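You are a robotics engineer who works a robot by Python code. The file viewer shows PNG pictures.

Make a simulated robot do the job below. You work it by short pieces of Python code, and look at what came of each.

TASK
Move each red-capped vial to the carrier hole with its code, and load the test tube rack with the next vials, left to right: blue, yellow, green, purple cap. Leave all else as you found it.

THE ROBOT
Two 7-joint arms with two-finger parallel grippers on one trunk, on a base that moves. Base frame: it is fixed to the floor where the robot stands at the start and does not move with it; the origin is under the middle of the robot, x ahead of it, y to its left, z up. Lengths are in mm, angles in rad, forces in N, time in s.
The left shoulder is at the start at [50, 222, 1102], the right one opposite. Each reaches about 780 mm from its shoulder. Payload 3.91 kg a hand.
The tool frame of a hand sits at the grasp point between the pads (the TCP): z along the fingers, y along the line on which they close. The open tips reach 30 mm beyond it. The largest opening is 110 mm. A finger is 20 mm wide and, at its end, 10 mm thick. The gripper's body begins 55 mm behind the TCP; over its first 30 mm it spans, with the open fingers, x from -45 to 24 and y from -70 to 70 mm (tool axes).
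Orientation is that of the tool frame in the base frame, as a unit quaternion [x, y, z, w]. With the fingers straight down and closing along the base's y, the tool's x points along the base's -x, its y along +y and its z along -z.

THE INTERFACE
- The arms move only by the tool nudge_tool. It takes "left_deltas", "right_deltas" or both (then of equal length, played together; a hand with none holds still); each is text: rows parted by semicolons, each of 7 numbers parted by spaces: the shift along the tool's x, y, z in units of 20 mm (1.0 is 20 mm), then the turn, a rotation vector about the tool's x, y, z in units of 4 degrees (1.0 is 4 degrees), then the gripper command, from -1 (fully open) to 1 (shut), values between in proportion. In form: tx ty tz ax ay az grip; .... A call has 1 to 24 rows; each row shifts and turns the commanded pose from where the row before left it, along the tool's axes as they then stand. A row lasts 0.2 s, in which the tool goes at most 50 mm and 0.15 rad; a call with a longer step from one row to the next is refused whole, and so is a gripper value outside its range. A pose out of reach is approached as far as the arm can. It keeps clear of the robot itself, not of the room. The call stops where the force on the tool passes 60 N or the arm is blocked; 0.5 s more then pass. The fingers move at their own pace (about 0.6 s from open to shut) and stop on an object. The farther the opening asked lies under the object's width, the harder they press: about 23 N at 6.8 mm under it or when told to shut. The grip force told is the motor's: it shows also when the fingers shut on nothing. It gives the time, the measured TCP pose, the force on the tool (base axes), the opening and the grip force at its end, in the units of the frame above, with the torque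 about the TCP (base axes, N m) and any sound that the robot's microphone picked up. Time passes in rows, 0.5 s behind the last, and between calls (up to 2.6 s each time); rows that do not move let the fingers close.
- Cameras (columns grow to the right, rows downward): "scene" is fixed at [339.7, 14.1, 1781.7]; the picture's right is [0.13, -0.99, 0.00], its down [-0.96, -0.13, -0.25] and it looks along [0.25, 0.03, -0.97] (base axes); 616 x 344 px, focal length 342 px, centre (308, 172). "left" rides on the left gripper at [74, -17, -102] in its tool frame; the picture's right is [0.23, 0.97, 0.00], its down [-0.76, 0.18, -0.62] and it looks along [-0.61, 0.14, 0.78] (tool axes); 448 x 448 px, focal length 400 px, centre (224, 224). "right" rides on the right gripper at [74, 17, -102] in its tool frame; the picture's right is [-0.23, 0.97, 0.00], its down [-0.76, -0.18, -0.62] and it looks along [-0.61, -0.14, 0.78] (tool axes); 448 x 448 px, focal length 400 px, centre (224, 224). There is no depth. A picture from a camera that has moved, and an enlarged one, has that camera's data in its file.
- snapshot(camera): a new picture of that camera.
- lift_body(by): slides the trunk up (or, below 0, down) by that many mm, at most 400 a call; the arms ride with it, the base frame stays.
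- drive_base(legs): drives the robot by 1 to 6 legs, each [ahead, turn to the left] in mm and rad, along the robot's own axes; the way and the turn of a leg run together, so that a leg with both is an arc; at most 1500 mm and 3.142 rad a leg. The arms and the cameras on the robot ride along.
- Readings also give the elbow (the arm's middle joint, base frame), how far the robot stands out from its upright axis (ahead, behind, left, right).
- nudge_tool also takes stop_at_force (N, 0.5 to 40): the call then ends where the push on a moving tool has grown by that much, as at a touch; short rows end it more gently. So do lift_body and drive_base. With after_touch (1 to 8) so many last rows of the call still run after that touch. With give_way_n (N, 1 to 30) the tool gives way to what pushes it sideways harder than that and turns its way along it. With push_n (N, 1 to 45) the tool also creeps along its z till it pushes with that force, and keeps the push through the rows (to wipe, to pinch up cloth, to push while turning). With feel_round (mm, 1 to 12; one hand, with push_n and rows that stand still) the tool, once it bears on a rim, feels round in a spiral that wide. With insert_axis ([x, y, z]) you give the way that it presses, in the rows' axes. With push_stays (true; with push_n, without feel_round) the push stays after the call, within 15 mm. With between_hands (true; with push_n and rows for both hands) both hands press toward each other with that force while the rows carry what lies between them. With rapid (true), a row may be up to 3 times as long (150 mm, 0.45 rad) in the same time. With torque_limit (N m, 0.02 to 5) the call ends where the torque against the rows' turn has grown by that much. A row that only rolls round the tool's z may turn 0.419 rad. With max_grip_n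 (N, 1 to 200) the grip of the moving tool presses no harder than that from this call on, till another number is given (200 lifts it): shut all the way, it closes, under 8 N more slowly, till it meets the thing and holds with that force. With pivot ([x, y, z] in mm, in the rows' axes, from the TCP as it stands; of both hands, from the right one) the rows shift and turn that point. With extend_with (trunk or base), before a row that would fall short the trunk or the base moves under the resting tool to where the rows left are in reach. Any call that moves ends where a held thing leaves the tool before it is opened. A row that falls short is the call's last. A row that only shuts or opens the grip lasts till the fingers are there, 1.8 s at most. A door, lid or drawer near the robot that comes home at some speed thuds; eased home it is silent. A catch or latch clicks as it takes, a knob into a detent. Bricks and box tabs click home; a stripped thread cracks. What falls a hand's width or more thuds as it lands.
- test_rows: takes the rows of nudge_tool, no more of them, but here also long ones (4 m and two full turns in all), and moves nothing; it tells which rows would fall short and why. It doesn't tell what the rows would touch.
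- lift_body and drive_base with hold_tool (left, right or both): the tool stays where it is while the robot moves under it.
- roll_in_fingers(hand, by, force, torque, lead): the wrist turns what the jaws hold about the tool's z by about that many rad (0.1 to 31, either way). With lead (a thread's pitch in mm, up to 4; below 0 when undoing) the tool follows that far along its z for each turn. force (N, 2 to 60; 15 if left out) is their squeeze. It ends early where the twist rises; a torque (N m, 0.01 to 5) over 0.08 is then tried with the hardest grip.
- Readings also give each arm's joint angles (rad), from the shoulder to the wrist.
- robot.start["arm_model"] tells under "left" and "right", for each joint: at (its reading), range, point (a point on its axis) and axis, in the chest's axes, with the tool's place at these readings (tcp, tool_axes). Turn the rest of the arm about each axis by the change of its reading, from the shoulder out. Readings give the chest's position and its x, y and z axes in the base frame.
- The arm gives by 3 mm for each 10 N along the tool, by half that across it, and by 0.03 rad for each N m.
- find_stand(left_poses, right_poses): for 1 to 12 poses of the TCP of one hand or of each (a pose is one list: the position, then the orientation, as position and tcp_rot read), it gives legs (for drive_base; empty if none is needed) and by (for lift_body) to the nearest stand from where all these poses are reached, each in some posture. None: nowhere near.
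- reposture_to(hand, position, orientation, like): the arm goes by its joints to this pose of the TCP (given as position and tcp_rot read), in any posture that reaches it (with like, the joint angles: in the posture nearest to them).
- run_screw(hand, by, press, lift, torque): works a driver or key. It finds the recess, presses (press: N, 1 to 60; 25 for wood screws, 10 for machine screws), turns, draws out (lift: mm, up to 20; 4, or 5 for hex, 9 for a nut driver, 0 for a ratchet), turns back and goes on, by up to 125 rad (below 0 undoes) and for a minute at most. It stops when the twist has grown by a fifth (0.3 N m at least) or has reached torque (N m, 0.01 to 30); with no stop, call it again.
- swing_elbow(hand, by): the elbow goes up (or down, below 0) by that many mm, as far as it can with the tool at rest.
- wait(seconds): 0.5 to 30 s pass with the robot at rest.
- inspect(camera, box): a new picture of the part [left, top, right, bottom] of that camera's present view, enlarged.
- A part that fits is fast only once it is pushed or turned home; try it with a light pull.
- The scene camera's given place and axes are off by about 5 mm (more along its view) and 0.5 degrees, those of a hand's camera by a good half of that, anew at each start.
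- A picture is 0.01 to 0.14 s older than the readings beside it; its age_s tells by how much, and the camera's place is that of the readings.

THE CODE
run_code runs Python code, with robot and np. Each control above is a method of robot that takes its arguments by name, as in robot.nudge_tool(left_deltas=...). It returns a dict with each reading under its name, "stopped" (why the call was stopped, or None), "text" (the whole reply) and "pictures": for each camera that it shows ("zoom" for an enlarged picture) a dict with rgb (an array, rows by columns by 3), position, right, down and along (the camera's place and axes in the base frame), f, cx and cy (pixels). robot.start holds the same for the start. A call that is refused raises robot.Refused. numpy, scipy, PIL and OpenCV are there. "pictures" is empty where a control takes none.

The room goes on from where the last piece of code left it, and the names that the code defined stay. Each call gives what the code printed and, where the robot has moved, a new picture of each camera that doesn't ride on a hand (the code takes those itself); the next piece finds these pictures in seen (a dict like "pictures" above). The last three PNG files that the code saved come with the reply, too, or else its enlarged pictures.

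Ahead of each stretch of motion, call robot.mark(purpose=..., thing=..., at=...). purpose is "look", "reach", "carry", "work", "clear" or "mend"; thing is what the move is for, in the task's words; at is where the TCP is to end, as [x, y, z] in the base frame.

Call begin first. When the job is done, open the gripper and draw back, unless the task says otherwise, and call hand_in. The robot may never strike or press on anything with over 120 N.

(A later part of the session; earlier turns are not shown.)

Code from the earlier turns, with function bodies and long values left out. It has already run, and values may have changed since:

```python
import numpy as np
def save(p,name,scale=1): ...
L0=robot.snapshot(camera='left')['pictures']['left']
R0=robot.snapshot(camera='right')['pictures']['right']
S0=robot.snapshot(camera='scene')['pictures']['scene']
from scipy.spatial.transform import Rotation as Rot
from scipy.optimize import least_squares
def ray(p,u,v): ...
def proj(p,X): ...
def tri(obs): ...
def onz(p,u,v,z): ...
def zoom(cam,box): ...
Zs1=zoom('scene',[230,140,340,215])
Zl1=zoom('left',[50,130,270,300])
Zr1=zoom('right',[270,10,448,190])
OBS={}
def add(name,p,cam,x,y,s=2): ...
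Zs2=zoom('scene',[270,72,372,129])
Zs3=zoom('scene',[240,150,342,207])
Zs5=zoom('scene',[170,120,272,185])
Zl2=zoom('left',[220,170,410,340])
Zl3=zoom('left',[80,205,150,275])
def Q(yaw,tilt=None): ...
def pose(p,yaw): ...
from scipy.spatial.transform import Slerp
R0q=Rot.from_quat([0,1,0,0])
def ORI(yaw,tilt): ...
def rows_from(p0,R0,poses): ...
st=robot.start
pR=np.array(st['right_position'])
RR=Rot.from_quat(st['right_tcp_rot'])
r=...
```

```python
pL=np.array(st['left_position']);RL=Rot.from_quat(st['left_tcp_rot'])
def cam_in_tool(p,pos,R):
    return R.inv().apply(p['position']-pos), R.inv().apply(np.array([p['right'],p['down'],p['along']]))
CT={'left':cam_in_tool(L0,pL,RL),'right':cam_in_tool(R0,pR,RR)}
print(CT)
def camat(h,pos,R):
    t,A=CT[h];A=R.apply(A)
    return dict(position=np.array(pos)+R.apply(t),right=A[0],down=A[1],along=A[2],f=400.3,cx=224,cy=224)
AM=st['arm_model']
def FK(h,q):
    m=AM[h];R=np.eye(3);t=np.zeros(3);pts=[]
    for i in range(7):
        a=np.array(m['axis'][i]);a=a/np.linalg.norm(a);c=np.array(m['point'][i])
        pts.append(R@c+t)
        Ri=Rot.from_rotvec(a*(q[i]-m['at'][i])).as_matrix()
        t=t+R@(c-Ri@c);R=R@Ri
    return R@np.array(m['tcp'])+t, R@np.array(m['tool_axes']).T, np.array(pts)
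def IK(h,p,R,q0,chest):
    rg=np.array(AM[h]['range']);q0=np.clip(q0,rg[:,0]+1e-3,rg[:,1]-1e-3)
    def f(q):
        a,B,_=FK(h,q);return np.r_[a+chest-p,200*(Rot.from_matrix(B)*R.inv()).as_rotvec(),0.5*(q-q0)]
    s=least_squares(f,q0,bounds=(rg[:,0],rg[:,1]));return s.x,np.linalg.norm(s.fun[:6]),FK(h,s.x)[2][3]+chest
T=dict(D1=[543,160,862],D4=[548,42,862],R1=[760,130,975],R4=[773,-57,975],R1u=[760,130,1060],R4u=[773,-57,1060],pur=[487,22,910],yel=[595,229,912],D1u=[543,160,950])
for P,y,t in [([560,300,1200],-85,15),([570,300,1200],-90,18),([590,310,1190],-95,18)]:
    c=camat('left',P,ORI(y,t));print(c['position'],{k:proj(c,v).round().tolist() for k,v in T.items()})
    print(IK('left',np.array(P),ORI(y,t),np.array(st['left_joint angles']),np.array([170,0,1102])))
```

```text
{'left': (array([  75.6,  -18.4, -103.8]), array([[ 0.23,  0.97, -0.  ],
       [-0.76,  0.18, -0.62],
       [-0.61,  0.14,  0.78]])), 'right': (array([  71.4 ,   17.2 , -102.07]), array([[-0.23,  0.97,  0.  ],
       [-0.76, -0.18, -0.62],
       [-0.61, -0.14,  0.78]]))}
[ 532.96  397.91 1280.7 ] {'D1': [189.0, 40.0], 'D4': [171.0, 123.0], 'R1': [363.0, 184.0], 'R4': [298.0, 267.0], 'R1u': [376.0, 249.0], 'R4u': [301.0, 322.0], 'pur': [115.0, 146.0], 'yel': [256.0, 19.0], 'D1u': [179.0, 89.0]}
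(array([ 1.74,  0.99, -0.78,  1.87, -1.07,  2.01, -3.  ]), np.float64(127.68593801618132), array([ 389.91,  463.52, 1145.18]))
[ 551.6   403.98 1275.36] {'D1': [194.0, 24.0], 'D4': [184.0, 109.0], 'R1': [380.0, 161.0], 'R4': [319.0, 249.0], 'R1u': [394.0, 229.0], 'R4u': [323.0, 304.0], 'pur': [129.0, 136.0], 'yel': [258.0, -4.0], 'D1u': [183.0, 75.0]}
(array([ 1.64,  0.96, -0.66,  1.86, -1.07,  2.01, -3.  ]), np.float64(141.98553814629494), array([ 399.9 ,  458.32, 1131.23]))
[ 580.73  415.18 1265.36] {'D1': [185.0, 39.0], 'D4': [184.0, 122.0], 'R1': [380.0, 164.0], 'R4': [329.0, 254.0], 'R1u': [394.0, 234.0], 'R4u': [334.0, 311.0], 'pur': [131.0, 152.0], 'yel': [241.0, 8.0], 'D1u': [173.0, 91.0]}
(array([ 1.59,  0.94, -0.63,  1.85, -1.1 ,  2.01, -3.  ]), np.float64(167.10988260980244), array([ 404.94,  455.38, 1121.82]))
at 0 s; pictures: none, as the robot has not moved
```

```python
chest=np.array([170,0,1102.3]);qL0=np.array(st['left_joint angles']);qR0=np.array(st['right_joint angles'])
TT=np.array([T[k] for k in ('D1','D4','R1','R4','R1u','R4u','D1u')]+[[539,7,912]])
def win(uv,m=22):
    u,v=uv[:,0],uv[:,1]
    return np.maximum(0,np.r_[m-u,u-448+m,m-v,v-(265+.155*u-m),np.minimum(68+m-u,v-98+m),np.minimum(u-357+m,v-172+m)])
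def cost(q,cw):
    p,Rm,pts=FK('left',q);R=Rot.from_matrix(Rm);c=camat('left',p+chest,R)
    tips=[p+chest+R.apply([0,s*65,30]) for s in (-1,1)]
    return np.r_[win(proj(c,TT)),(c['position']-cw)*np.array([.3,.15,.15]),8*(q-qL0),[max(0,250-t[1]) for t in tips],[max(0,1085-t[2]) for t in tips]]
rg=np.array(AM['left']['range'])
for cw in ([550,390,1230],[530,420,1220],[540,350,1250]):
    best=None
    for k in range(8):
        q=np.clip(qL0+np.random.randn(7)*.6*(k>0),rg[:,0]+.16,rg[:,1]-.16)
        s=least_squares(cost,q,bounds=(rg[:,0]+.15,rg[:,1]-.15),args=(np.array(cw),))
        if best is None or s.cost<best.cost: best=s
    q=best.x;p,Rm,pts=FK('left',q);R=Rot.from_matrix(Rm);c=camat('left',p+chest,R)
    print(round(best.cost),q,'\n tcp',p+chest,'cam',c['position'],'z',Rm[:,2],'x',Rm[:,0],'elbow',pts[3]+chest,'wrist',pts[5]+chest,'rot',np.degrees((R*RL.inv()).magnitude()),R.as_quat().round(4).tolist());print(proj(c,TT).round().tolist())
```

```text
39 [ 1.6   1.2  -1.16  1.33 -0.54  1.7  -2.16] 
 tcp [ 600.28  313.13 1147.19] cam [ 550.28  384.53 1243.26] z [-0.05 -0.9  -0.44] x [-0.85 -0.19  0.49] elbow [ 345.17  492.69 1113.86] wrist [ 609.16  483.78 1230.24] rot 69.97806859954022 [-0.2177, 0.8193, -0.5049, -0.1627]
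[[391.0, 134.0], [330.0, 70.0], [161.0, 212.0], [118.0, 109.0], [90.0, 187.0], [57.0, 76.0], [358.0, 92.0], [302.0, 22.0]]
47 [ 1.62  1.28 -1.2   1.32 -0.48  1.73 -2.23] 
 tcp [ 584.    341.22 1147.93] cam [ 530.44  414.96 1240.24] z [-0.02 -0.91 -0.41] x [-0.86 -0.19  0.47] elbow [ 322.54  502.03 1114.41] wrist [ 588.54  514.47 1225.78] rot 71.3800647264631 [-0.2128, 0.8122, -0.5217, -0.1513]
[[378.0, 128.0], [323.0, 67.0], [158.0, 202.0], [122.0, 107.0], [90.0, 178.0], [64.0, 76.0], [340.0, 87.0], [295.0, 22.0]]
35 [ 1.67  1.25 -1.2   1.46 -0.57  1.59 -1.98] 
 tcp [ 592.49  298.9  1159.93] cam [ 540.48  360.18 1261.75] z [ 0.04 -0.88 -0.47] x [-0.79 -0.32  0.53] elbow [ 329.22  499.16 1120.47] wrist [ 585.51  466.49 1249.17] rot 72.31779782859189 [-0.2881, 0.8074, -0.4917, -0.1527]
[[392.0, 150.0], [341.0, 74.0], [157.0, 199.0], [121.0, 83.0], [90.0, 172.0], [62.0, 44.0], [367.0, 110.0], [320.0, 22.0]]
at 0 s; pictures: none, as the robot has not moved
```

```python
PARK=np.array([592,312,1160.]);RPARK=Rot.from_quat([-0.2881,0.8074,-0.4917,-0.1527])
for d in (150,180):
  for tl in (30,):
    sh=np.array([d,0,0])
    W=[([748,125,1105],20,tl),([748,125,1003],20,tl),([748,125,1105],20,tl),([532,160,1030],2,tl),([532,160,925],2,tl),([532,160,1000],2,tl),([762,-60,1105],4,tl),([762,-60,1003],4,tl),([537,42,1030],2,tl),([537,42,925],2,tl),([590,150,960],70,50),([590,212,918],70,50),([590,150,1000],70,50),([748,60,1105],20,50),([748,60,1000],20,50),([531,0,1020],50,tl),([531,0,920],50,tl),([531,0,1020],50,tl),([478,15,920],25,tl),([590,84,925],2,tl)]
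    r=robot.test_rows(right_deltas=rows_from(pR,RR,[(np.array(p)-sh,ORI(y,t),-1) for p,y,t in W]),left_deltas=rows_from(pL,RL,[(PARK-sh,RPARK,-1)]*len(W)))
    print(d,r['text'])
    q=qR0
    for p,y,t in W:
        q,e,el=IK('right',np.array(p),ORI(y,t),0.7*q+0.3*qR0,np.array([d,0,1102]));print(p,y,t,q,round(e,1),el.round())
```

```text
150 every row is in reach
[748, 125, 1105] 20 30 [ 1.96 -0.37 -1.72  0.42 -1.39  1.31 -2.68] 0.0 [ 452.  -97. 1201.]
[748, 125, 1003] 20 30 [ 1.82 -0.24 -1.82  0.74 -1.51  1.12 -2.46] 0.0 [ 477. -132. 1167.]
[748, 125, 1105] 20 30 [ 1.96 -0.37 -1.71  0.42 -1.4   1.31 -2.68] 0.0 [ 452.  -97. 1201.]
[532, 160, 1030] 2 30 [ 2.13 -0.26 -1.73  1.5  -1.53  1.39 -1.42] 0.0 [ 441. -127. 1249.]
[532, 160, 925] 2 30 [ 1.92 -0.31 -1.88  1.55 -1.74  1.3  -1.26] 0.0 [ 462. -112. 1192.]
[532, 160, 1000] 2 30 [ 2.03 -0.26 -1.73  1.52 -1.63  1.41 -1.37] 0.0 [ 455. -125. 1224.]
[762, -60, 1105] 4 30 [ 1.99  0.23 -1.71  1.1  -1.57  1.36 -2.33] 0.0 [ 470. -271. 1219.]
[762, -60, 1003] 4 30 [ 1.84  0.29 -1.79  1.26 -1.7   1.2  -2.18] 0.0 [ 481. -287. 1176.]
[537, 42, 1030] 2 30 [ 2.05  0.15 -1.67  1.92 -1.65  1.47 -1.39] 0.0 [ 465. -246. 1237.]
[537, 42, 925] 2 30 [ 1.83  0.1  -1.83  1.97 -1.93  1.4  -1.24] 0.0 [ 489. -233. 1175.]
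[590, 150, 960] 70 50 [ 1.67  0.22 -1.75  1.71 -1.85  0.58 -2.67] 0.0 [ 494. -268. 1128.]
[590, 212, 918] 70 50 [ 1.56  0.01 -1.76  1.5  -1.96  0.56 -2.63] 0.0 [ 498. -205. 1094.]
[590, 150, 1000] 70 50 [ 1.68  0.23 -1.63  1.71 -1.77  0.69 -2.74] 0.0 [ 493. -271. 1133.]
[748, 60, 1105] 20 50 [ 1.94  0.14 -1.67  1.31 -1.9   1.05 -2.16] 0.0 [ 479. -245. 1206.]
[748, 60, 1000] 20 50 [ 1.77  0.16 -1.77  1.41 -2.14  0.95 -1.97] 0.0 [ 492. -251. 1156.]
[531, 0, 1020] 50 30 [ 1.88  0.55 -1.58  2.13 -1.63  1.17 -2.36] 0.0 [ 452. -361. 1182.]
[531, 0, 920] 50 30 [ 1.66  0.54 -1.73  2.17 -1.96  1.07 -2.26] 0.0 [ 464. -359. 1124.]
[531, 0, 1020] 50 30 [ 1.83  0.55 -1.54  2.13 -1.65  1.21 -2.37] 0.0 [ 455. -361. 1171.]
[478, 15, 920] 25 30 [ 1.65  0.31 -1.7   2.3  -2.11  1.45 -1.53] 0.0 [ 489. -295. 1122.]
[590, 84, 925] 2 30 [ 1.67  0.01 -1.71  1.67 -2.01  1.46 -1.46] 0.0 [ 496. -205. 1130.]
180 every row is in reach
[748, 125, 1105] 20 30 [ 2.   -0.22 -1.69  0.77 -1.45  1.31 -2.47] 0.0 [ 491. -137. 1218.]
[748, 125, 1003] 20 30 [ 1.85 -0.16 -1.79  0.98 -1.58  1.14 -2.3 ] 0.0 [ 511. -155. 1177.]
[748, 125, 1105] 20 30 [ 1.99 -0.22 -1.68  0.77 -1.46  1.31 -2.47] 0.0 [ 492. -137. 1217.]
[532, 160, 1030] 2 30 [ 2.14 -0.27 -1.68  1.58 -1.53  1.43 -1.33] 0.0 [ 468. -124. 1253.]
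[532, 160, 925] 2 30 [ 1.94 -0.33 -1.85  1.62 -1.74  1.33 -1.17] 0.0 [ 488. -107. 1196.]
[532, 160, 1000] 2 30 [ 2.04 -0.28 -1.7   1.6  -1.63  1.44 -1.29] 0.0 [ 481. -122. 1228.]
[762, -60, 1105] 4 30 [ 2.01  0.3  -1.69  1.28 -1.59  1.38 -2.22] 0.0 [ 493. -292. 1224.]
[762, -60, 1003] 4 30 [ 1.86  0.35 -1.78  1.43 -1.74  1.23 -2.08] 0.0 [ 506. -306. 1180.]
[537, 42, 1030] 2 30 [ 2.07  0.13 -1.64  2.01 -1.63  1.5  -1.29] 0.0 [ 493. -242. 1242.]
[537, 42, 925] 2 30 [ 1.85  0.08 -1.82  2.06 -1.92  1.44 -1.14] 0.0 [ 518. -225. 1178.]
[590, 150, 960] 70 50 [ 1.75  0.22 -1.81  1.83 -1.98  0.55 -2.45] 0.0 [ 521. -267. 1148.]
[590, 212, 918] 70 50 [ 1.59  0.01 -1.79  1.61 -2.1   0.58 -2.43] 0.0 [ 528. -206. 1103.]
[590, 150, 1000] 70 50 [ 1.71  0.24 -1.65  1.82 -1.87  0.7  -2.58] 0.0 [ 521. -274. 1142.]
[748, 60, 1105] 20 50 [ 1.96  0.19 -1.66  1.46 -1.94  1.1  -2.06] 0.0 [ 505. -258. 1212.]
[748, 60, 1000] 20 50 [ 1.78  0.2  -1.76  1.55 -2.19  1.02 -1.87] 0.0 [ 520. -261. 1159.]
[531, 0, 1020] 50 30 [ 1.89  0.55 -1.55  2.23 -1.64  1.2  -2.26] 0.0 [ 481. -361. 1184.]
[531, 0, 920] 50 30 [ 1.66  0.54 -1.72  2.27 -2.02  1.12 -2.16] 0.0 [ 495. -358. 1122.]
[531, 0, 1020] 50 30 [ 1.84  0.55 -1.51  2.23 -1.66  1.24 -2.26] 0.0 [ 484. -361. 1173.]
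[478, 15, 920] 25 30 [ 1.65  0.26 -1.7   2.38 -2.12  1.51 -1.42] 0.0 [ 522. -280. 1122.]
[590, 84, 925] 2 30 [ 1.68  0.   -1.7   1.77 -2.01  1.51 -1.37] 0.0 [ 526. -203. 1131.]
at 0 s; pictures: scene
```

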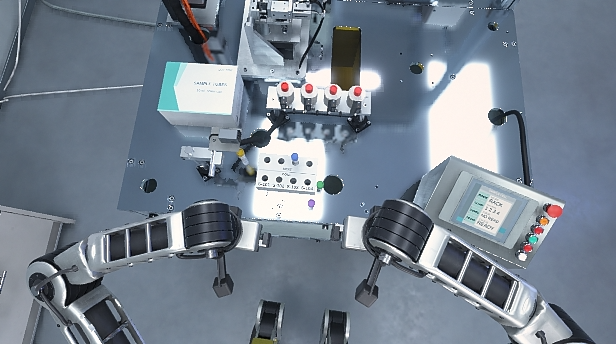

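```python
robot.mark(purpose='reach',thing='red-capped vials in the test tube rack',at=[563,-89,1169])
r=robot.drive_base(legs=[[170,0]]); last=r
print(r['text'])
L1=robot.snapshot(camera='left')['pictures']['left']; save(L1,'l.png',2)
R1=robot.snapshot(camera='right')['pictures']['right']; save(R1,'r.png',2)
for h,p in (('left',L1),('right',R1)): print(cam_in_tool(p,np.array(r[h+'_position']),Rot.from_quat(r[h+'_tcp_rot'])))
```

```text
t: 5.8
left_position: [521.4, 154.7, 1107.9]
left_tcp_rot: [0.0, 1.0, 0.0, 0.0]
left_wrist_force: [-0.3, -0.1, 0.5]
left_moment: [0.03, -0.03, -0.04]
left_finger_gap: 110.1
left_grasp_force: 0.0
left_joint angles: [1.908, 0.712, -1.307, 1.855, -1.166, 1.944, -1.885]
left_elbow: [422.3, 401.2, 1185.6]
right_position: [542.3, -90.6, 1170.6]
right_tcp_rot: [0.0, 1.0, 0.001, 0.0]
right_wrist_force: [-0.2, 0.2, -0.1]
right_moment: [-0.01, -0.02, 0.05]
right_finger_gap: 109.9
right_grasp_force: 0.1
right_joint angles: [2.154, 0.45, -1.487, 1.534, -1.033, 1.902, -1.941]
right_elbow: [428.4, -334.4, 1256.6]
trunk travel left (down, up): [-344.0, 138.0]
robot x, y, heading: [146.4, -1.2, 0.004]
stands out: [439.0, 293.0, 468.0, 397.0]
chest position: [147.4, -0.3, 1101.6]
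chest axes: [[1.0, -0.0008, 0.0], [0.0008, 1.0, 0.0], [0.0, 0.0, 1.0]]
stops so far: 1
stopped in leg 1: the robot was blocked (the scanner: something stands in the base's way); the commanded pose is now the measured one
(array([  73.2,  -17.2, -103.6]), array([[ 0.23,  0.97,  0.  ],
       [-0.76,  0.18, -0.62],
       [-0.61,  0.14,  0.78]]))
(array([  73.7 ,   16.8 , -101.47]), array([[-0.23,  0.97,  0.  ],
       [-0.76, -0.18, -0.62],
       [-0.61, -0.14,  0.78]]))
at 6 s; pictures: scene, l.png, r.png
```

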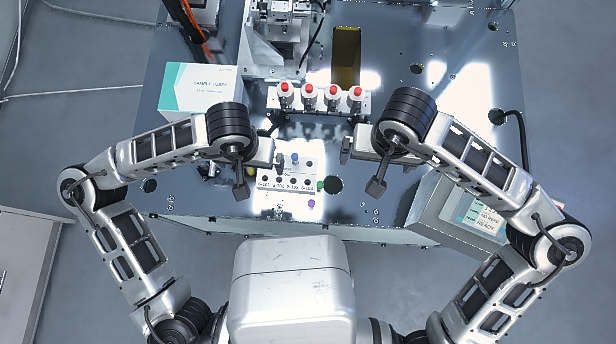

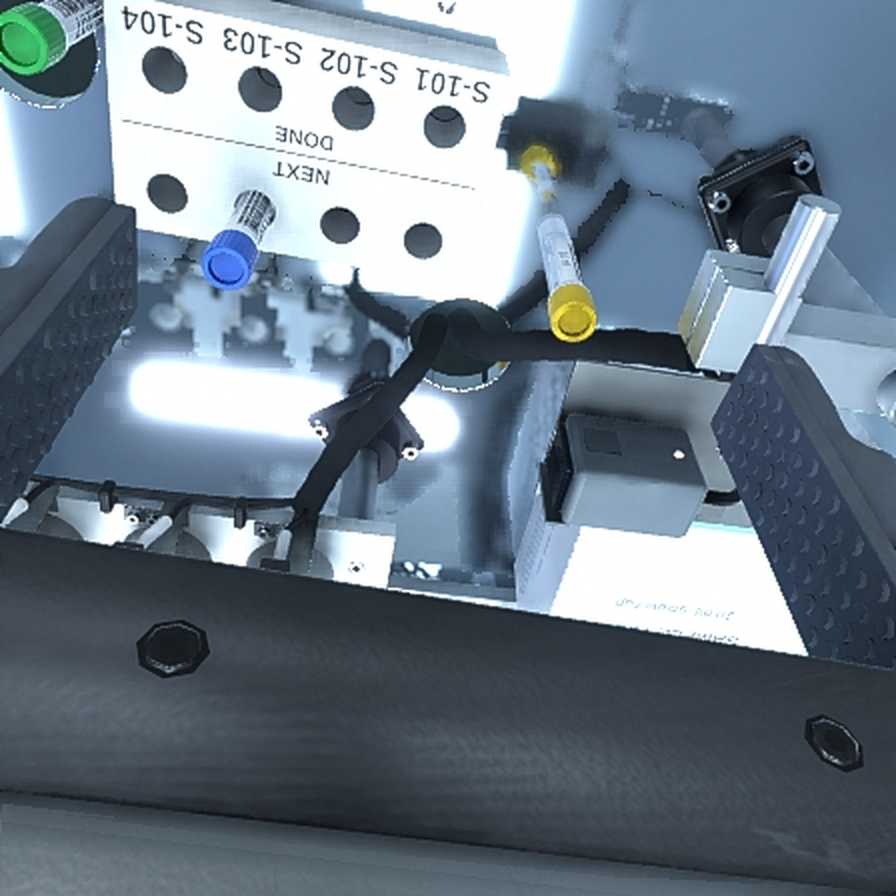

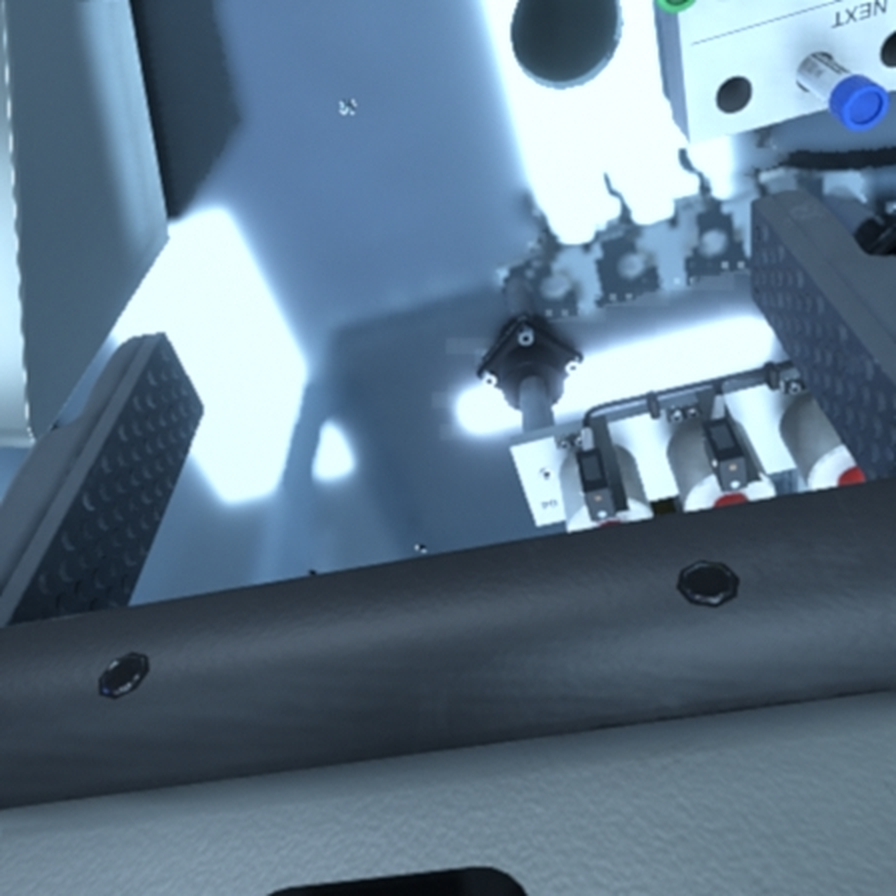

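```python
STN={}
def station(name,p,cam,r): STN[name]=dict(p=p,cam=cam,r=r)
for p in (Zs1,Zs2,Zs3,Zs5): p['st']='S'
for p in (Zl1,Zl2,Zl3,L0): p['st']='L0'
for p in (Zr1,R0): p['st']='R0'
station('S',S0,'scene',None);station('L0',L0,'left',st);station('R0',R0,'right',st);station('L1',L1,'left',last);station('R1',R1,'right',last)
def zs(cam,box,stn,fn=None):
    p=zoom(cam,box);p['st']=stn
    if fn: save(p,fn,2)
    return p
Zl4=zs('left',[0,0,250,250],'L1','a.png')
Zl5=zs('left',[245,80,445,280],'L1','b.png')
Zr2=zs('right',[230,90,448,308],'R1','c.png')
Zr3=zs('right',[248,0,448,200],'R1')
Zl6=zs('left',[40,150,240,350],'L1')
```

```text
at 6 s; pictures: a.png, b.png, c.png
```

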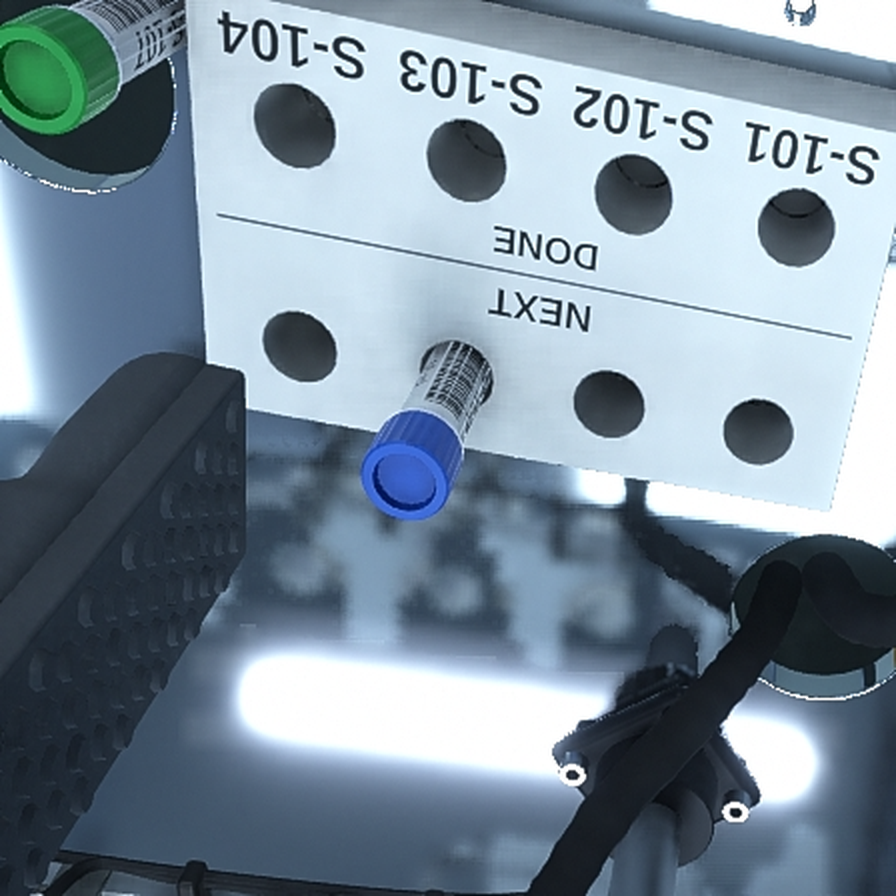

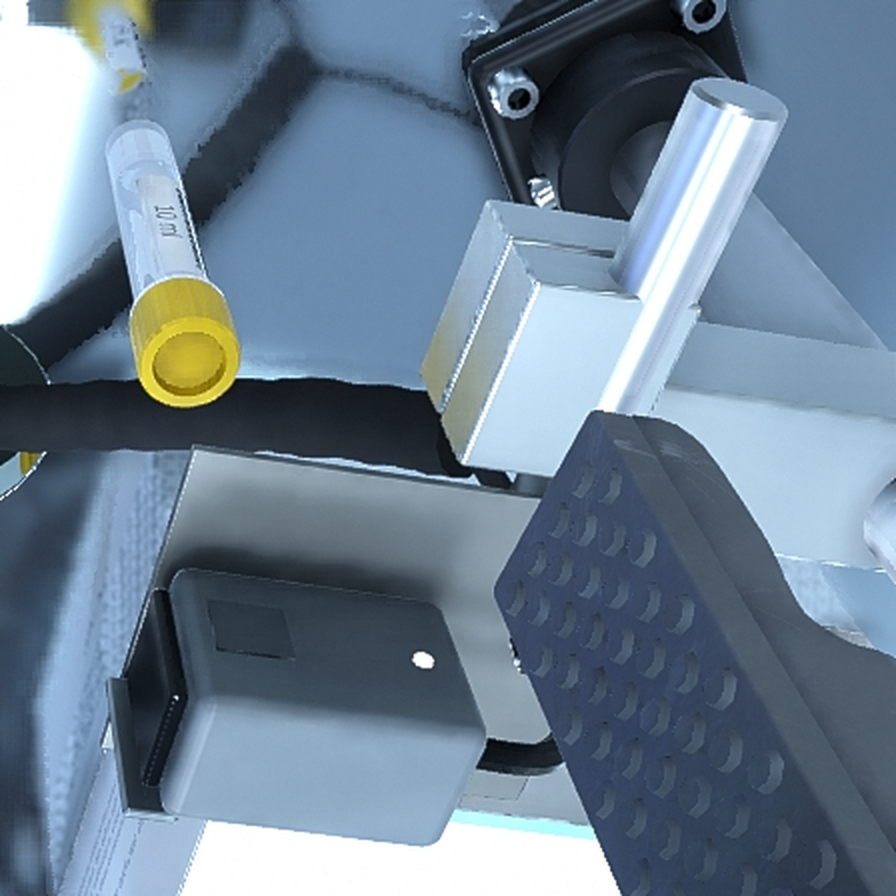

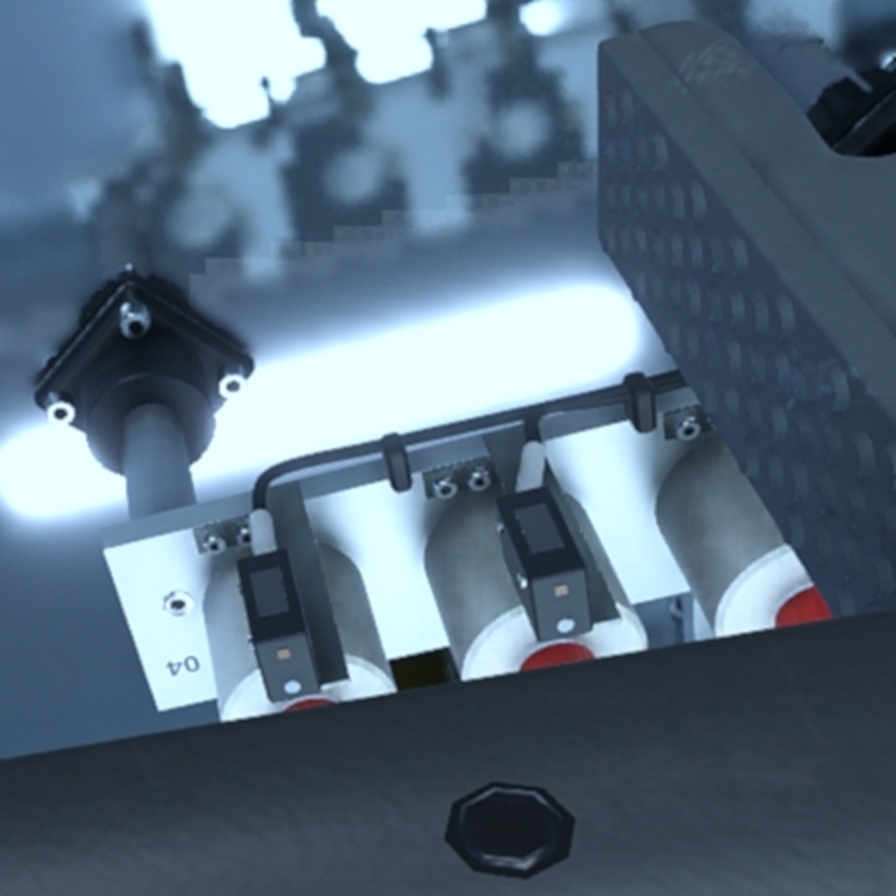

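```python
save(Zr3,'a.png',2);save(Zl6,'b.png',2)
```

```text
at 6 s; pictures: a.png, b.png
```

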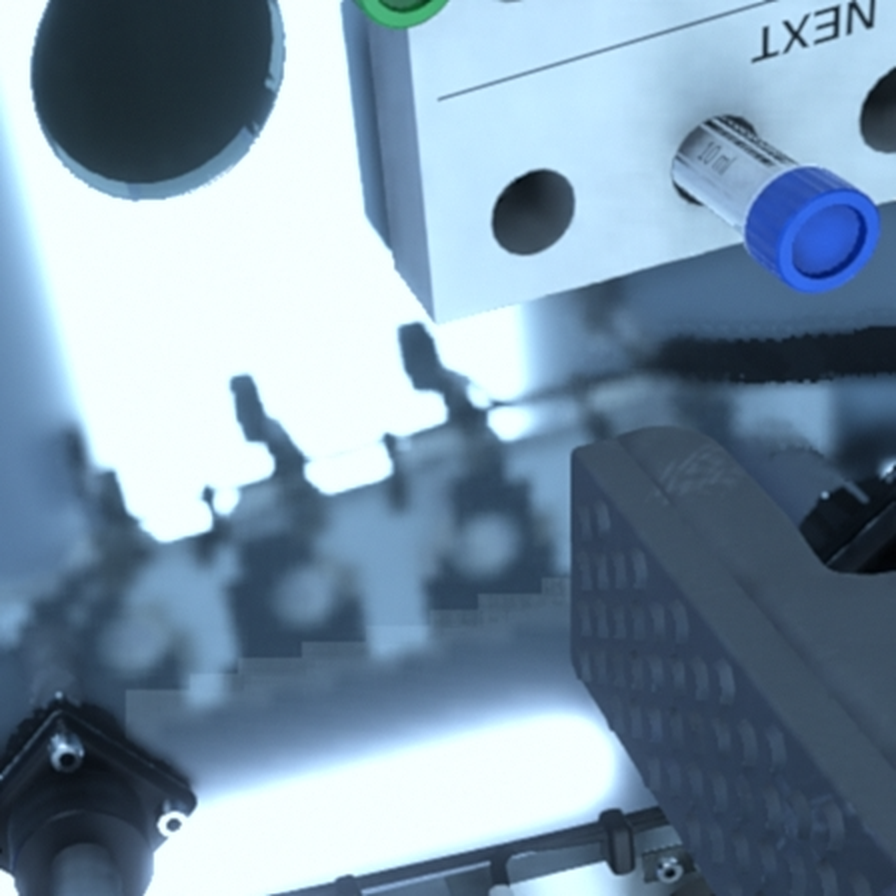

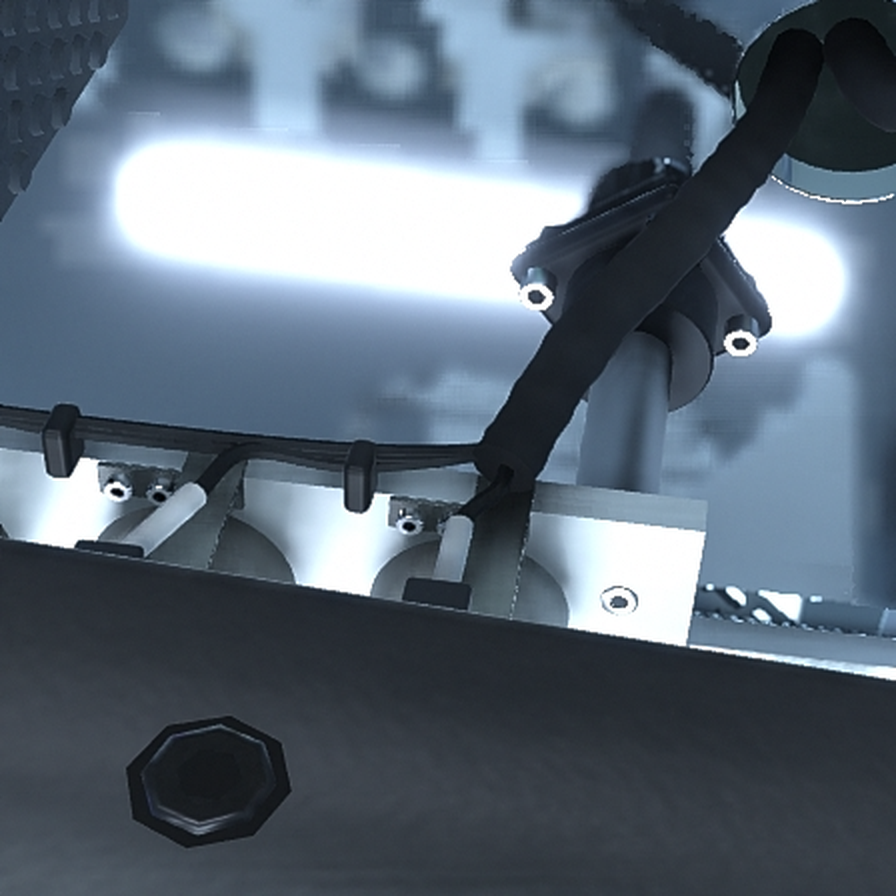

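```python
def addm(p,**kw):
    for n,(x,y) in kw.items(): add(n,p,STN[p['st']]['cam'],x,y)
addm(Zl4,D1=(796.5,227.5),D2=(633.5,194.5),D3=(466.5,160.5),D4=(294.5,125.5),N1=(758.5,432),N2=(609,404),N4=(299.5,346),blue=(405,480),cBL=(831,510),green=(40,81),fl1=(572,775),fl2=(735,812),lnL=(851,337),lnR=(217,214))
addm(Zl5,yellow=(188.5,362),rodend=(739,101),blkc=(538,283),bolt1=(705,12),bolt2=(518,98),plate=(194,447),sled=(423,660))
addm(Zl6,fl1=(536,297),fl2=(740,343),pbL=(619,600),b1=(409,526),b2=(117,491))
addm(Zr2,led4=(292,687),or4=(283,654),led3=(566,625),or3=(561,591),pbR=(178,603),fr1=(135,325),fr2=(232,385),fr3=(60,413),b2=(688,429),b3=(445,488),pFR=(105,549),pBR=(159,711))
addm(Zr3,N4=(533.5,212),cBR=(437,321),blue=(828.5,241),lnR=(439,99),fr1=(67,757),fr2=(172,822),b2=(670,870))
addm(Zs2,led1=(167,314),led2=(469,332),led3=(772,351),led4=(1075,369),or1=(162,362),or2=(466,380),or3=(769,399),or4=(1074,417),pbL=(43,332),pbR=(1151,400),b1=(246,421),b2=(525,438),b3=(806,455),fr2=(963,569),fr3=(1196,608),fl1=(209,549),pFR=(1215,508),pBR=(1218,246))
addm(Zs5,plate=(808,338),sled=(631,221))
addm(Zs1,lnL=(380,269.5),lnR=(893,317))
addm(Zl1,lnL=(630,462),lnR=(50,372))
EXTRA=[]
def corr_pose(stn,cal,dl):
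    s=STN[stn];p=s['p'];A=np.array([p['right'],p['down'],p['along']]).T
    U,_,Vt=np.linalg.svd(A);A=U@Vt
    c=cal[s['cam']]
    return p['position']+A@c[:3]+dl[:3], Rot.from_rotvec(dl[3:]).as_matrix()@A@Rot.from_rotvec(c[3:]).as_matrix()
SOL={}
def BA(verbose=True):
    names=[n for n,o in OBS.items() if len({a[0]['st'] for a in o})>=2]
    sts=list(STN);cams=['scene','left','right']
    x0=np.zeros(18+6*len(sts)+3*len(names))
    for i,n in enumerate(names): x0[18+6*len(sts)+3*i:][:3]=SOL.get('P',{}).get(n,tri([a[:3] for a in OBS[n]])[0])
    ob=[(sts.index(a[0]['st']),i,(a[1]-a[0]['cx'])/a[0]['f'],(a[2]-a[0]['cy'])/a[0]['f'],min(a[0]['f'],1500)) for i,n in enumerate(names) for a in OBS[n]]
    ob=np.array(ob);si=ob[:,0].astype(int);pi=ob[:,1].astype(int)
    def un(x):
        sc=np.array([1,1,1,1e-3,1e-3,1e-3])
        return {c:x[6*i:6*i+6]*sc for i,c in enumerate(cams)},x[18:18+6*len(sts)].reshape(-1,6)*sc,x[18+6*len(sts):].reshape(-1,3)
    def f(x):
        cal,dl,P=un(x);ps=[corr_pose(s,cal,dl[i]) for i,s in enumerate(sts)]
        O=np.array([p[0] for p in ps]);A=np.array([p[1] for p in ps])
        d=np.einsum('nij,ni->nj',A[si],P[pi]-O[si])
        e=(d[:,:2]/d[:,2:]-ob[:,2:4])*ob[:,4:5]/0.5
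        e=e/np.sqrt(np.sqrt(1+(e**2).sum(1,keepdims=True)/4))
        pr=[x[0:6]/[3,3,5,5,5,5],x[6:12]/[1.8,1.8,2.5,3,3,3],x[12:18]/[1.8,1.8,2.5,3,3,3]]
        for i,s in enumerate(sts): pr.append(x[18+6*i:24+6*i]/(np.array([1.2,1.2,1.2,1,1,1])*(0.01 if s=='S' else 1)))
        Pd=dict(zip(names,P))
        for grp,sg in LEVEL:
            z=np.array([Pd[g][2] for g in grp if g in Pd])
            if len(z)>1: pr.append((z-z.mean())/sg)
        return np.r_[e.ravel(),np.concatenate(pr)]
    s=least_squares(f,x0)
    cal,dl,P=un(s.x);SOL.update(cal=cal,dl=dict(zip(sts,dl)),P=dict(zip(names,P)))
    e=s.fun[:2*len(ob)].reshape(-1,2)
    if verbose:
        print('rms',np.sqrt((e**2).mean()).round(2),'bad',[(sts[si[k]],names[pi[k]],e[k].round(1).tolist()) for k in range(len(ob)) if np.linalg.norm(e[k])>2.5])
        for c in cams: print(c,cal[c][:3],np.degrees(cal[c][3:]))
    return SOL['P']
def fix(p):
    o,A=corr_pose(p['st'],SOL['cal'],SOL['dl'].get(p['st'],np.zeros(6)))
    q=dict(p);q.update(position=o,right=A[:,0],down=A[:,1],along=A[:,2]);return q
LEVEL=[(['D1','D2','D3','D4','N1','N2','N4','cFL','cFR','cBL','cBR','lnL','lnR'],.2),(['yellow','green','purple'],.2),(['led1','led2','led3','led4'],.2),(['or1','or2','or3','or4'],.2),(['pbL','pbR'],.3),(['R1','R2','R3','R4'],.2),(['fl1','fl2','fr1','fr2','fr3'],.3),(['t1','t2','t3','hole'],.4)]
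P=BA()
for n in P: print(n,P[n])
print(SOL['dl'])
```

```text
rms 0.49 bad []
scene [-1.84 -1.35  6.49] [ 0.29  0.27 -0.13]
left [ 0.27 -1.17  3.42] [ 0.18  0.15 -0.16]
right [-1.19  1.4  -4.78] [-0.01  0.03  0.37]
D1 [554.46 161.93 843.16]
D2 [556.01 121.71 843.13]
D3 [557.64  81.59 843.14]
D4 [559.2   41.46 843.15]
N1 [608.64 164.12 843.16]
N2 [610.14 123.87 843.19]
N4 [613.27  43.62 843.11]
blue [611.92  83.72 904.53]
yellow [605.83 232.39 898.3 ]
green [545.98   6.98 898.15]
purple [493.96  23.23 898.29]
t1 [514.68 153.31 798.93]
t2 [504.9  105.57 798.74]
t3 [478.02 130.61 798.69]
t4 [487.19 113.2  798.58]
cFL [527.86 184.52 843.17]
cBL [626.88 188.9  843.16]
cBR [633.54  20.78 843.16]
cFR [534.47  17.29 843.19]
hole [572.97 -32.03 798.97]
rodend [514.83 272.9  965.63]
blkc [545.14 255.83 970.16]
armc [552.46 359.21 966.9 ]
sc1 [552.52 356.67 959.77]
sc2 [552.55 356.61 947.68]
bolt1 [539.24 339.21 814.6 ]
bolt2 [566.71 308.03 814.65]
fl1 [757.55 130.49 815.31]
lnL [577.91 182.02 843.18]
lnR [584.26  23.39 843.22]
plate [583.35 216.37 970.12]
sled [599.04 256.05 992.46]
pbL [760.36 163.43 918.63]
b1 [742.81 113.95 923.08]
b2 [746.92  51.16 922.96]
led4 [743.95 -62.83 994.93]
or4 [733.19 -63.65 994.74]
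led3 [739.41   0.08 994.93]
or3 [728.79  -0.73 994.75]
pbR [777.93 -87.97 918.74]
fr2 [777.72 -58.94 815.26]
fr3 [ 775.19 -117.08  815.32]
b3 [751.59 -11.79 922.75]
pFR [ 752.24 -104.43  920.7 ]
pBR [817.05 -99.84 921.  ]
{'S': array([ 0.,  0., -0., -0., -0.,  0.]), 'L0': array([ 0.22, -0.17, -0.57, -0.  ,  0.  ,  0.  ]), 'R0': array([-0.65, -0.87,  1.05,  0.  ,  0.  , -0.  ]), 'L1': array([-0.17,  0.3 , -0.37,  0.  ,  0.  , -0.  ]), 'R1': array([ 0.33,  0.4 ,  0.2 ,  0.  , -0.  , -0.  ])}
at 6 s; pictures: none, as the robot has not moved
```

```python
for n in ('R1','R2','R3','R4'):
    a=OBS[n][0];print(n,onz(fix(a[0]),a[1],a[2],985))
CMD={'left':[np.array([521.0,155.5,1108.2]),Rot.from_euler('z',0.0015)*R0q,-1.0],
     'right':[np.array([541.6,-89.6,1169.6]),Rot.from_euler('z',-0.0004)*R0q,-1.0]}
def G(w): return 1-2*w/110
def path(h,wps,vmax=34,wmax=0.11,blend=25,n=None,nmin=3):
    # wps: (pos,Rot,grip); smooth rows through the waypoints with rounded corners
    K=[tuple(CMD[h])]+[(np.array(p,float),R,g) for p,R,g in wps]
    seg=[max(np.linalg.norm(b[0]-a[0]),(a[1].inv()*b[1]).magnitude()*vmax/wmax,1e-3) for a,b in zip(K,K[1:])]
    S=np.r_[0,np.cumsum(seg)];Ltot=S[-1]
    Pm=np.array([k[0] for k in K]);sl=Slerp(S,Rot.concatenate([k[1] for k in K]));gs=[k[2] for k in K]
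    if n is None: n=max(nmin,int(np.ceil(Ltot/vmax+2)))
    w=np.minimum(1,np.minimum(np.arange(n)+1,n-np.arange(n))/3.);ss=np.minimum(np.cumsum(w)/w.sum()*Ltot,Ltot)
    out=[]
    for s in ss:
        b=min(blend,s,Ltot-s);u=np.linspace(s-b,s+b,15)
        out.append((np.array([np.interp(u,S,Pm[:,i]).mean() for i in range(3)]),sl(s),float(np.interp(s,S,gs))))
    return out
LOG=[]
def play(right=None,left=None,test=False,**kw):
    global last
    a={}
    if right: a['right_deltas']=rows_from(CMD['right'][0],CMD['right'][1],right)
    if left: a['left_deltas']=rows_from(CMD['left'][0],CMD['left'][1],left)
    t=robot.test_rows(**a)['text']
    if test or 'every row' not in t:
        print('TEST:',t);return None
    r=robot.nudge_tool(**a,**kw);last=r
    for h,ps in (('right',right),('left',left)):
        if not ps: continue
        m=np.array(r[h+'_position']);Rm=Rot.from_quat(r[h+'_tcp_rot'])
        CMD[h]=[m,Rm,ps[-1][2]] if r['stopped'] else list(ps[-1])
        LOG.append((h,ps[-1],r))
        fk=FK(h,r[h+'_joint angles'])[0]@np.array(r['chest axes'])+np.array(r['chest position'])
        print(h,'cmd',ps[-1][0],'meas-cmd',m-ps[-1][0],'fk-cmd',fk-ps[-1][0],'rot',np.degrees((Rm*ps[-1][1].inv()).as_rotvec()),'F',r[h+'_wrist_force'],'gap',r[h+'_finger_gap'],r[h+'_grasp_force'],'chest',r['chest position'])
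    ex=[l for l in r['text'].split('\n') if not l.startswith(('left_','right_','t:','trunk','robot x','stands','chest','stops so'))]
    print('t',r['t'],'stopped',r['stopped'],ex)
    return r
def grasp_tcp(top,yaw,tilt,deep=15,xe=5):
    # vial axis crosses the finger's end edge at tool x=xe; lowest finger corner lies 'deep' under the cap top
    R=ORI(yaw,tilt);e=R.apply([xe,0,30]);c=R.apply([10,0,30])
    return np.array([top[0]-e[0],top[1]-e[1],top[2]-deep-c[2]])
a=OBS['R4'][0];top=onz(fix(a[0]),a[1],a[2],985)
g=grasp_tcp(top,4,35);print(g)
pre=g+[-8,0,40]
lp=path('left',[([560,215,1150],Slerp([0,1],Rot.concatenate([CMD['left'][1],RPARK]))(0.35),-1),(PARK-[8,0,0],RPARK,-1)])
rp=path('right',[([700,-70,1110],ORI(3,27),G(60)),(pre,ORI(4,35),G(44))],n=len(lp))
print(len(lp), min(min((p+R.apply([0,s*70,z]))[2] for s in (-1,1) for z in (30,-60)) for p,R,_ in lp))
robot.mark(purpose='reach',thing='red-capped vial in rack holder 4',at=pre.tolist())
r=play(right=rp,left=lp)
print(r['text'], r['pictures'].keys())
def snap(h,stn,fn=None):
    p=robot.snapshot(camera=h)['pictures'][h];p['st']=stn
    if stn not in STN: station(stn,p,h,last);STN[stn]['cmd']=list(CMD[h])
    if fn: save(p,fn,2)
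    return p
L2=snap('left','L2','l.png');R2=snap('right','R2','r.png')
```

```text
R1 [770.43 129.83 985.  ]
R2 [775.    66.98 985.  ]
R3 [779.53   4.43 985.  ]
R4 [784.08 -58.23 985.  ]
[ 771.    -59.14 1000.31]
14 1079.4927392523425
right cmd [ 763.    -59.14 1040.31] meas-cmd [ 0.5  -0.76 -2.81] fk-cmd [-0.35 -1.65 -1.65] rot [ 0.21 -0.05 -0.09] F [0.0, 0.7, 0.5] gap 45.0 0.0 chest [147.3, -0.5, 1101.1]
left cmd [ 584.  312. 1160.] meas-cmd [ 1.2 -1.2  0.8] fk-cmd [-0.2  -0.93 -0.03] rot [ 0.14 -0.    0.09] F [0.1, 0.2, 0.2] gap 110.1 0.1 chest [147.3, -0.5, 1101.1]
t 9.0 stopped None ["left joints allow a turn about the tool's z of: [1.047, -5.236]", "right joints allow a turn about the tool's z of: [5.236, -0.873]"]
t: 9.0
left_position: [585.2, 310.8, 1160.8]
left_tcp_rot: [-0.289, 0.808, -0.491, -0.152]
left_wrist_force: [0.1, 0.2, 0.2]
left_moment: [0.01, -0.02, -0.03]
left_finger_gap: 110.1
left_grasp_force: 0.1
left_joint angles: [1.745, 1.22, -1.297, 1.356, -0.553, 1.627, -2.026]
left_elbow: [316.9, 495.9, 1126.8]
right_position: [763.5, -59.9, 1037.5]
right_tcp_rot: [-0.032, 0.953, 0.012, 0.301]
right_wrist_force: [0.0, 0.7, 0.5]
right_moment: [0.0, -0.01, -0.03]
right_finger_gap: 45.0
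right_grasp_force: 0.0
right_joint angles: [1.922, 0.3, -1.812, 1.299, -1.716, 1.166, -2.143]
right_elbow: [472.1, -292.5, 1195.7]
left joints allow a turn about the tool's z of: [1.047, -5.236]
right joints allow a turn about the tool's z of: [5.236, -0.873]
trunk travel left (down, up): [-344.0, 138.0]
robot x, y, heading: [146.4, -1.2, 0.004]
stands out: [642.0, 293.0, 554.0, 361.0]
chest position: [147.3, -0.5, 1101.1]
chest axes: [[1.0, -0.0008, 0.0001], [0.0008, 1.0, 0.0001], [-0.0001, -0.0001, 1.0]]
stops so far: 1 dict_keys([])
at 9 s; pictures: scene, l.png, r.png
```

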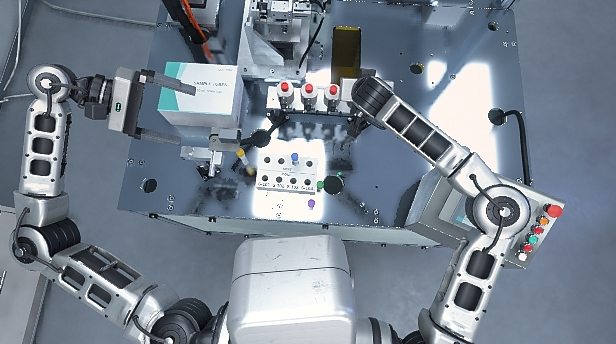

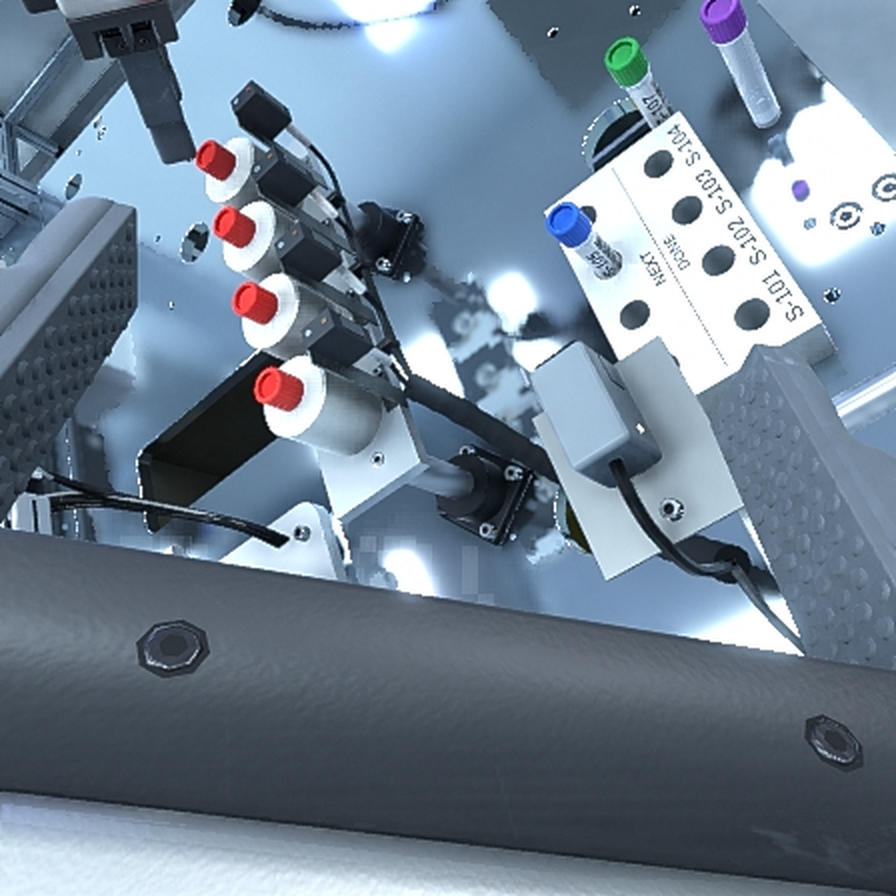

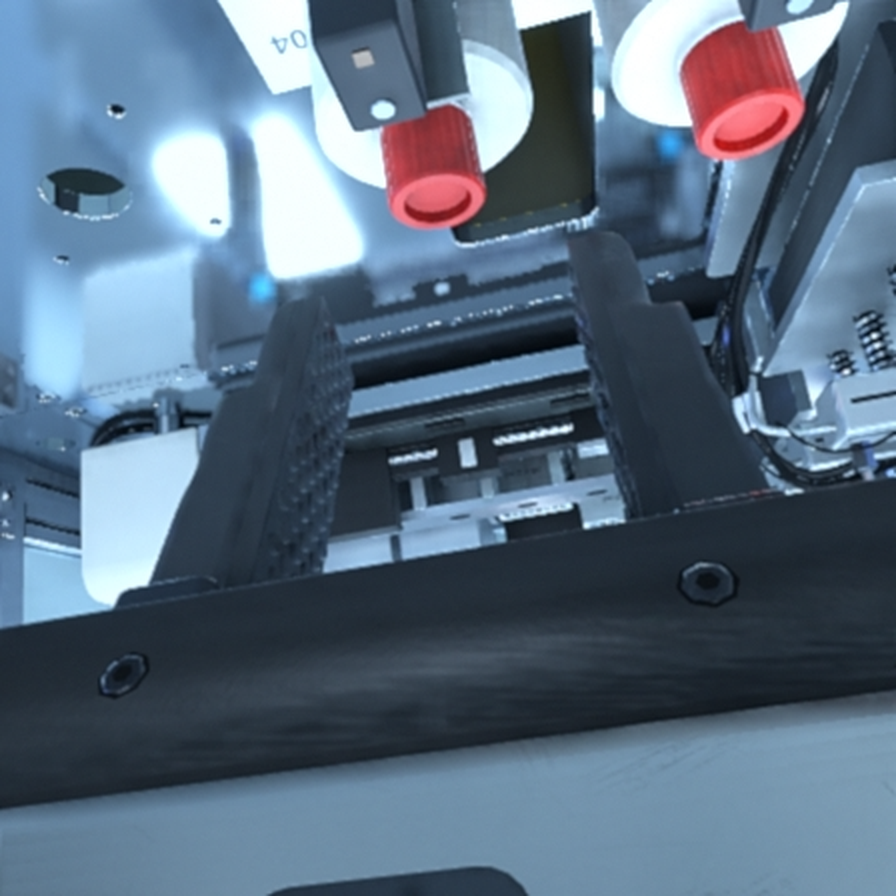

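```python
Zl7=zs('left',[60,25,190,155],'L2','a.png')
Zl8=zs('left',[110,130,270,290],'L2','b.png')
Zl9=zs('left',[250,0,448,198],'L2','c.png')
Zr4=zs('right',[120,0,420,300],'R2')
```

```text
at 9 s; pictures: a.png, b.png, c.png
```

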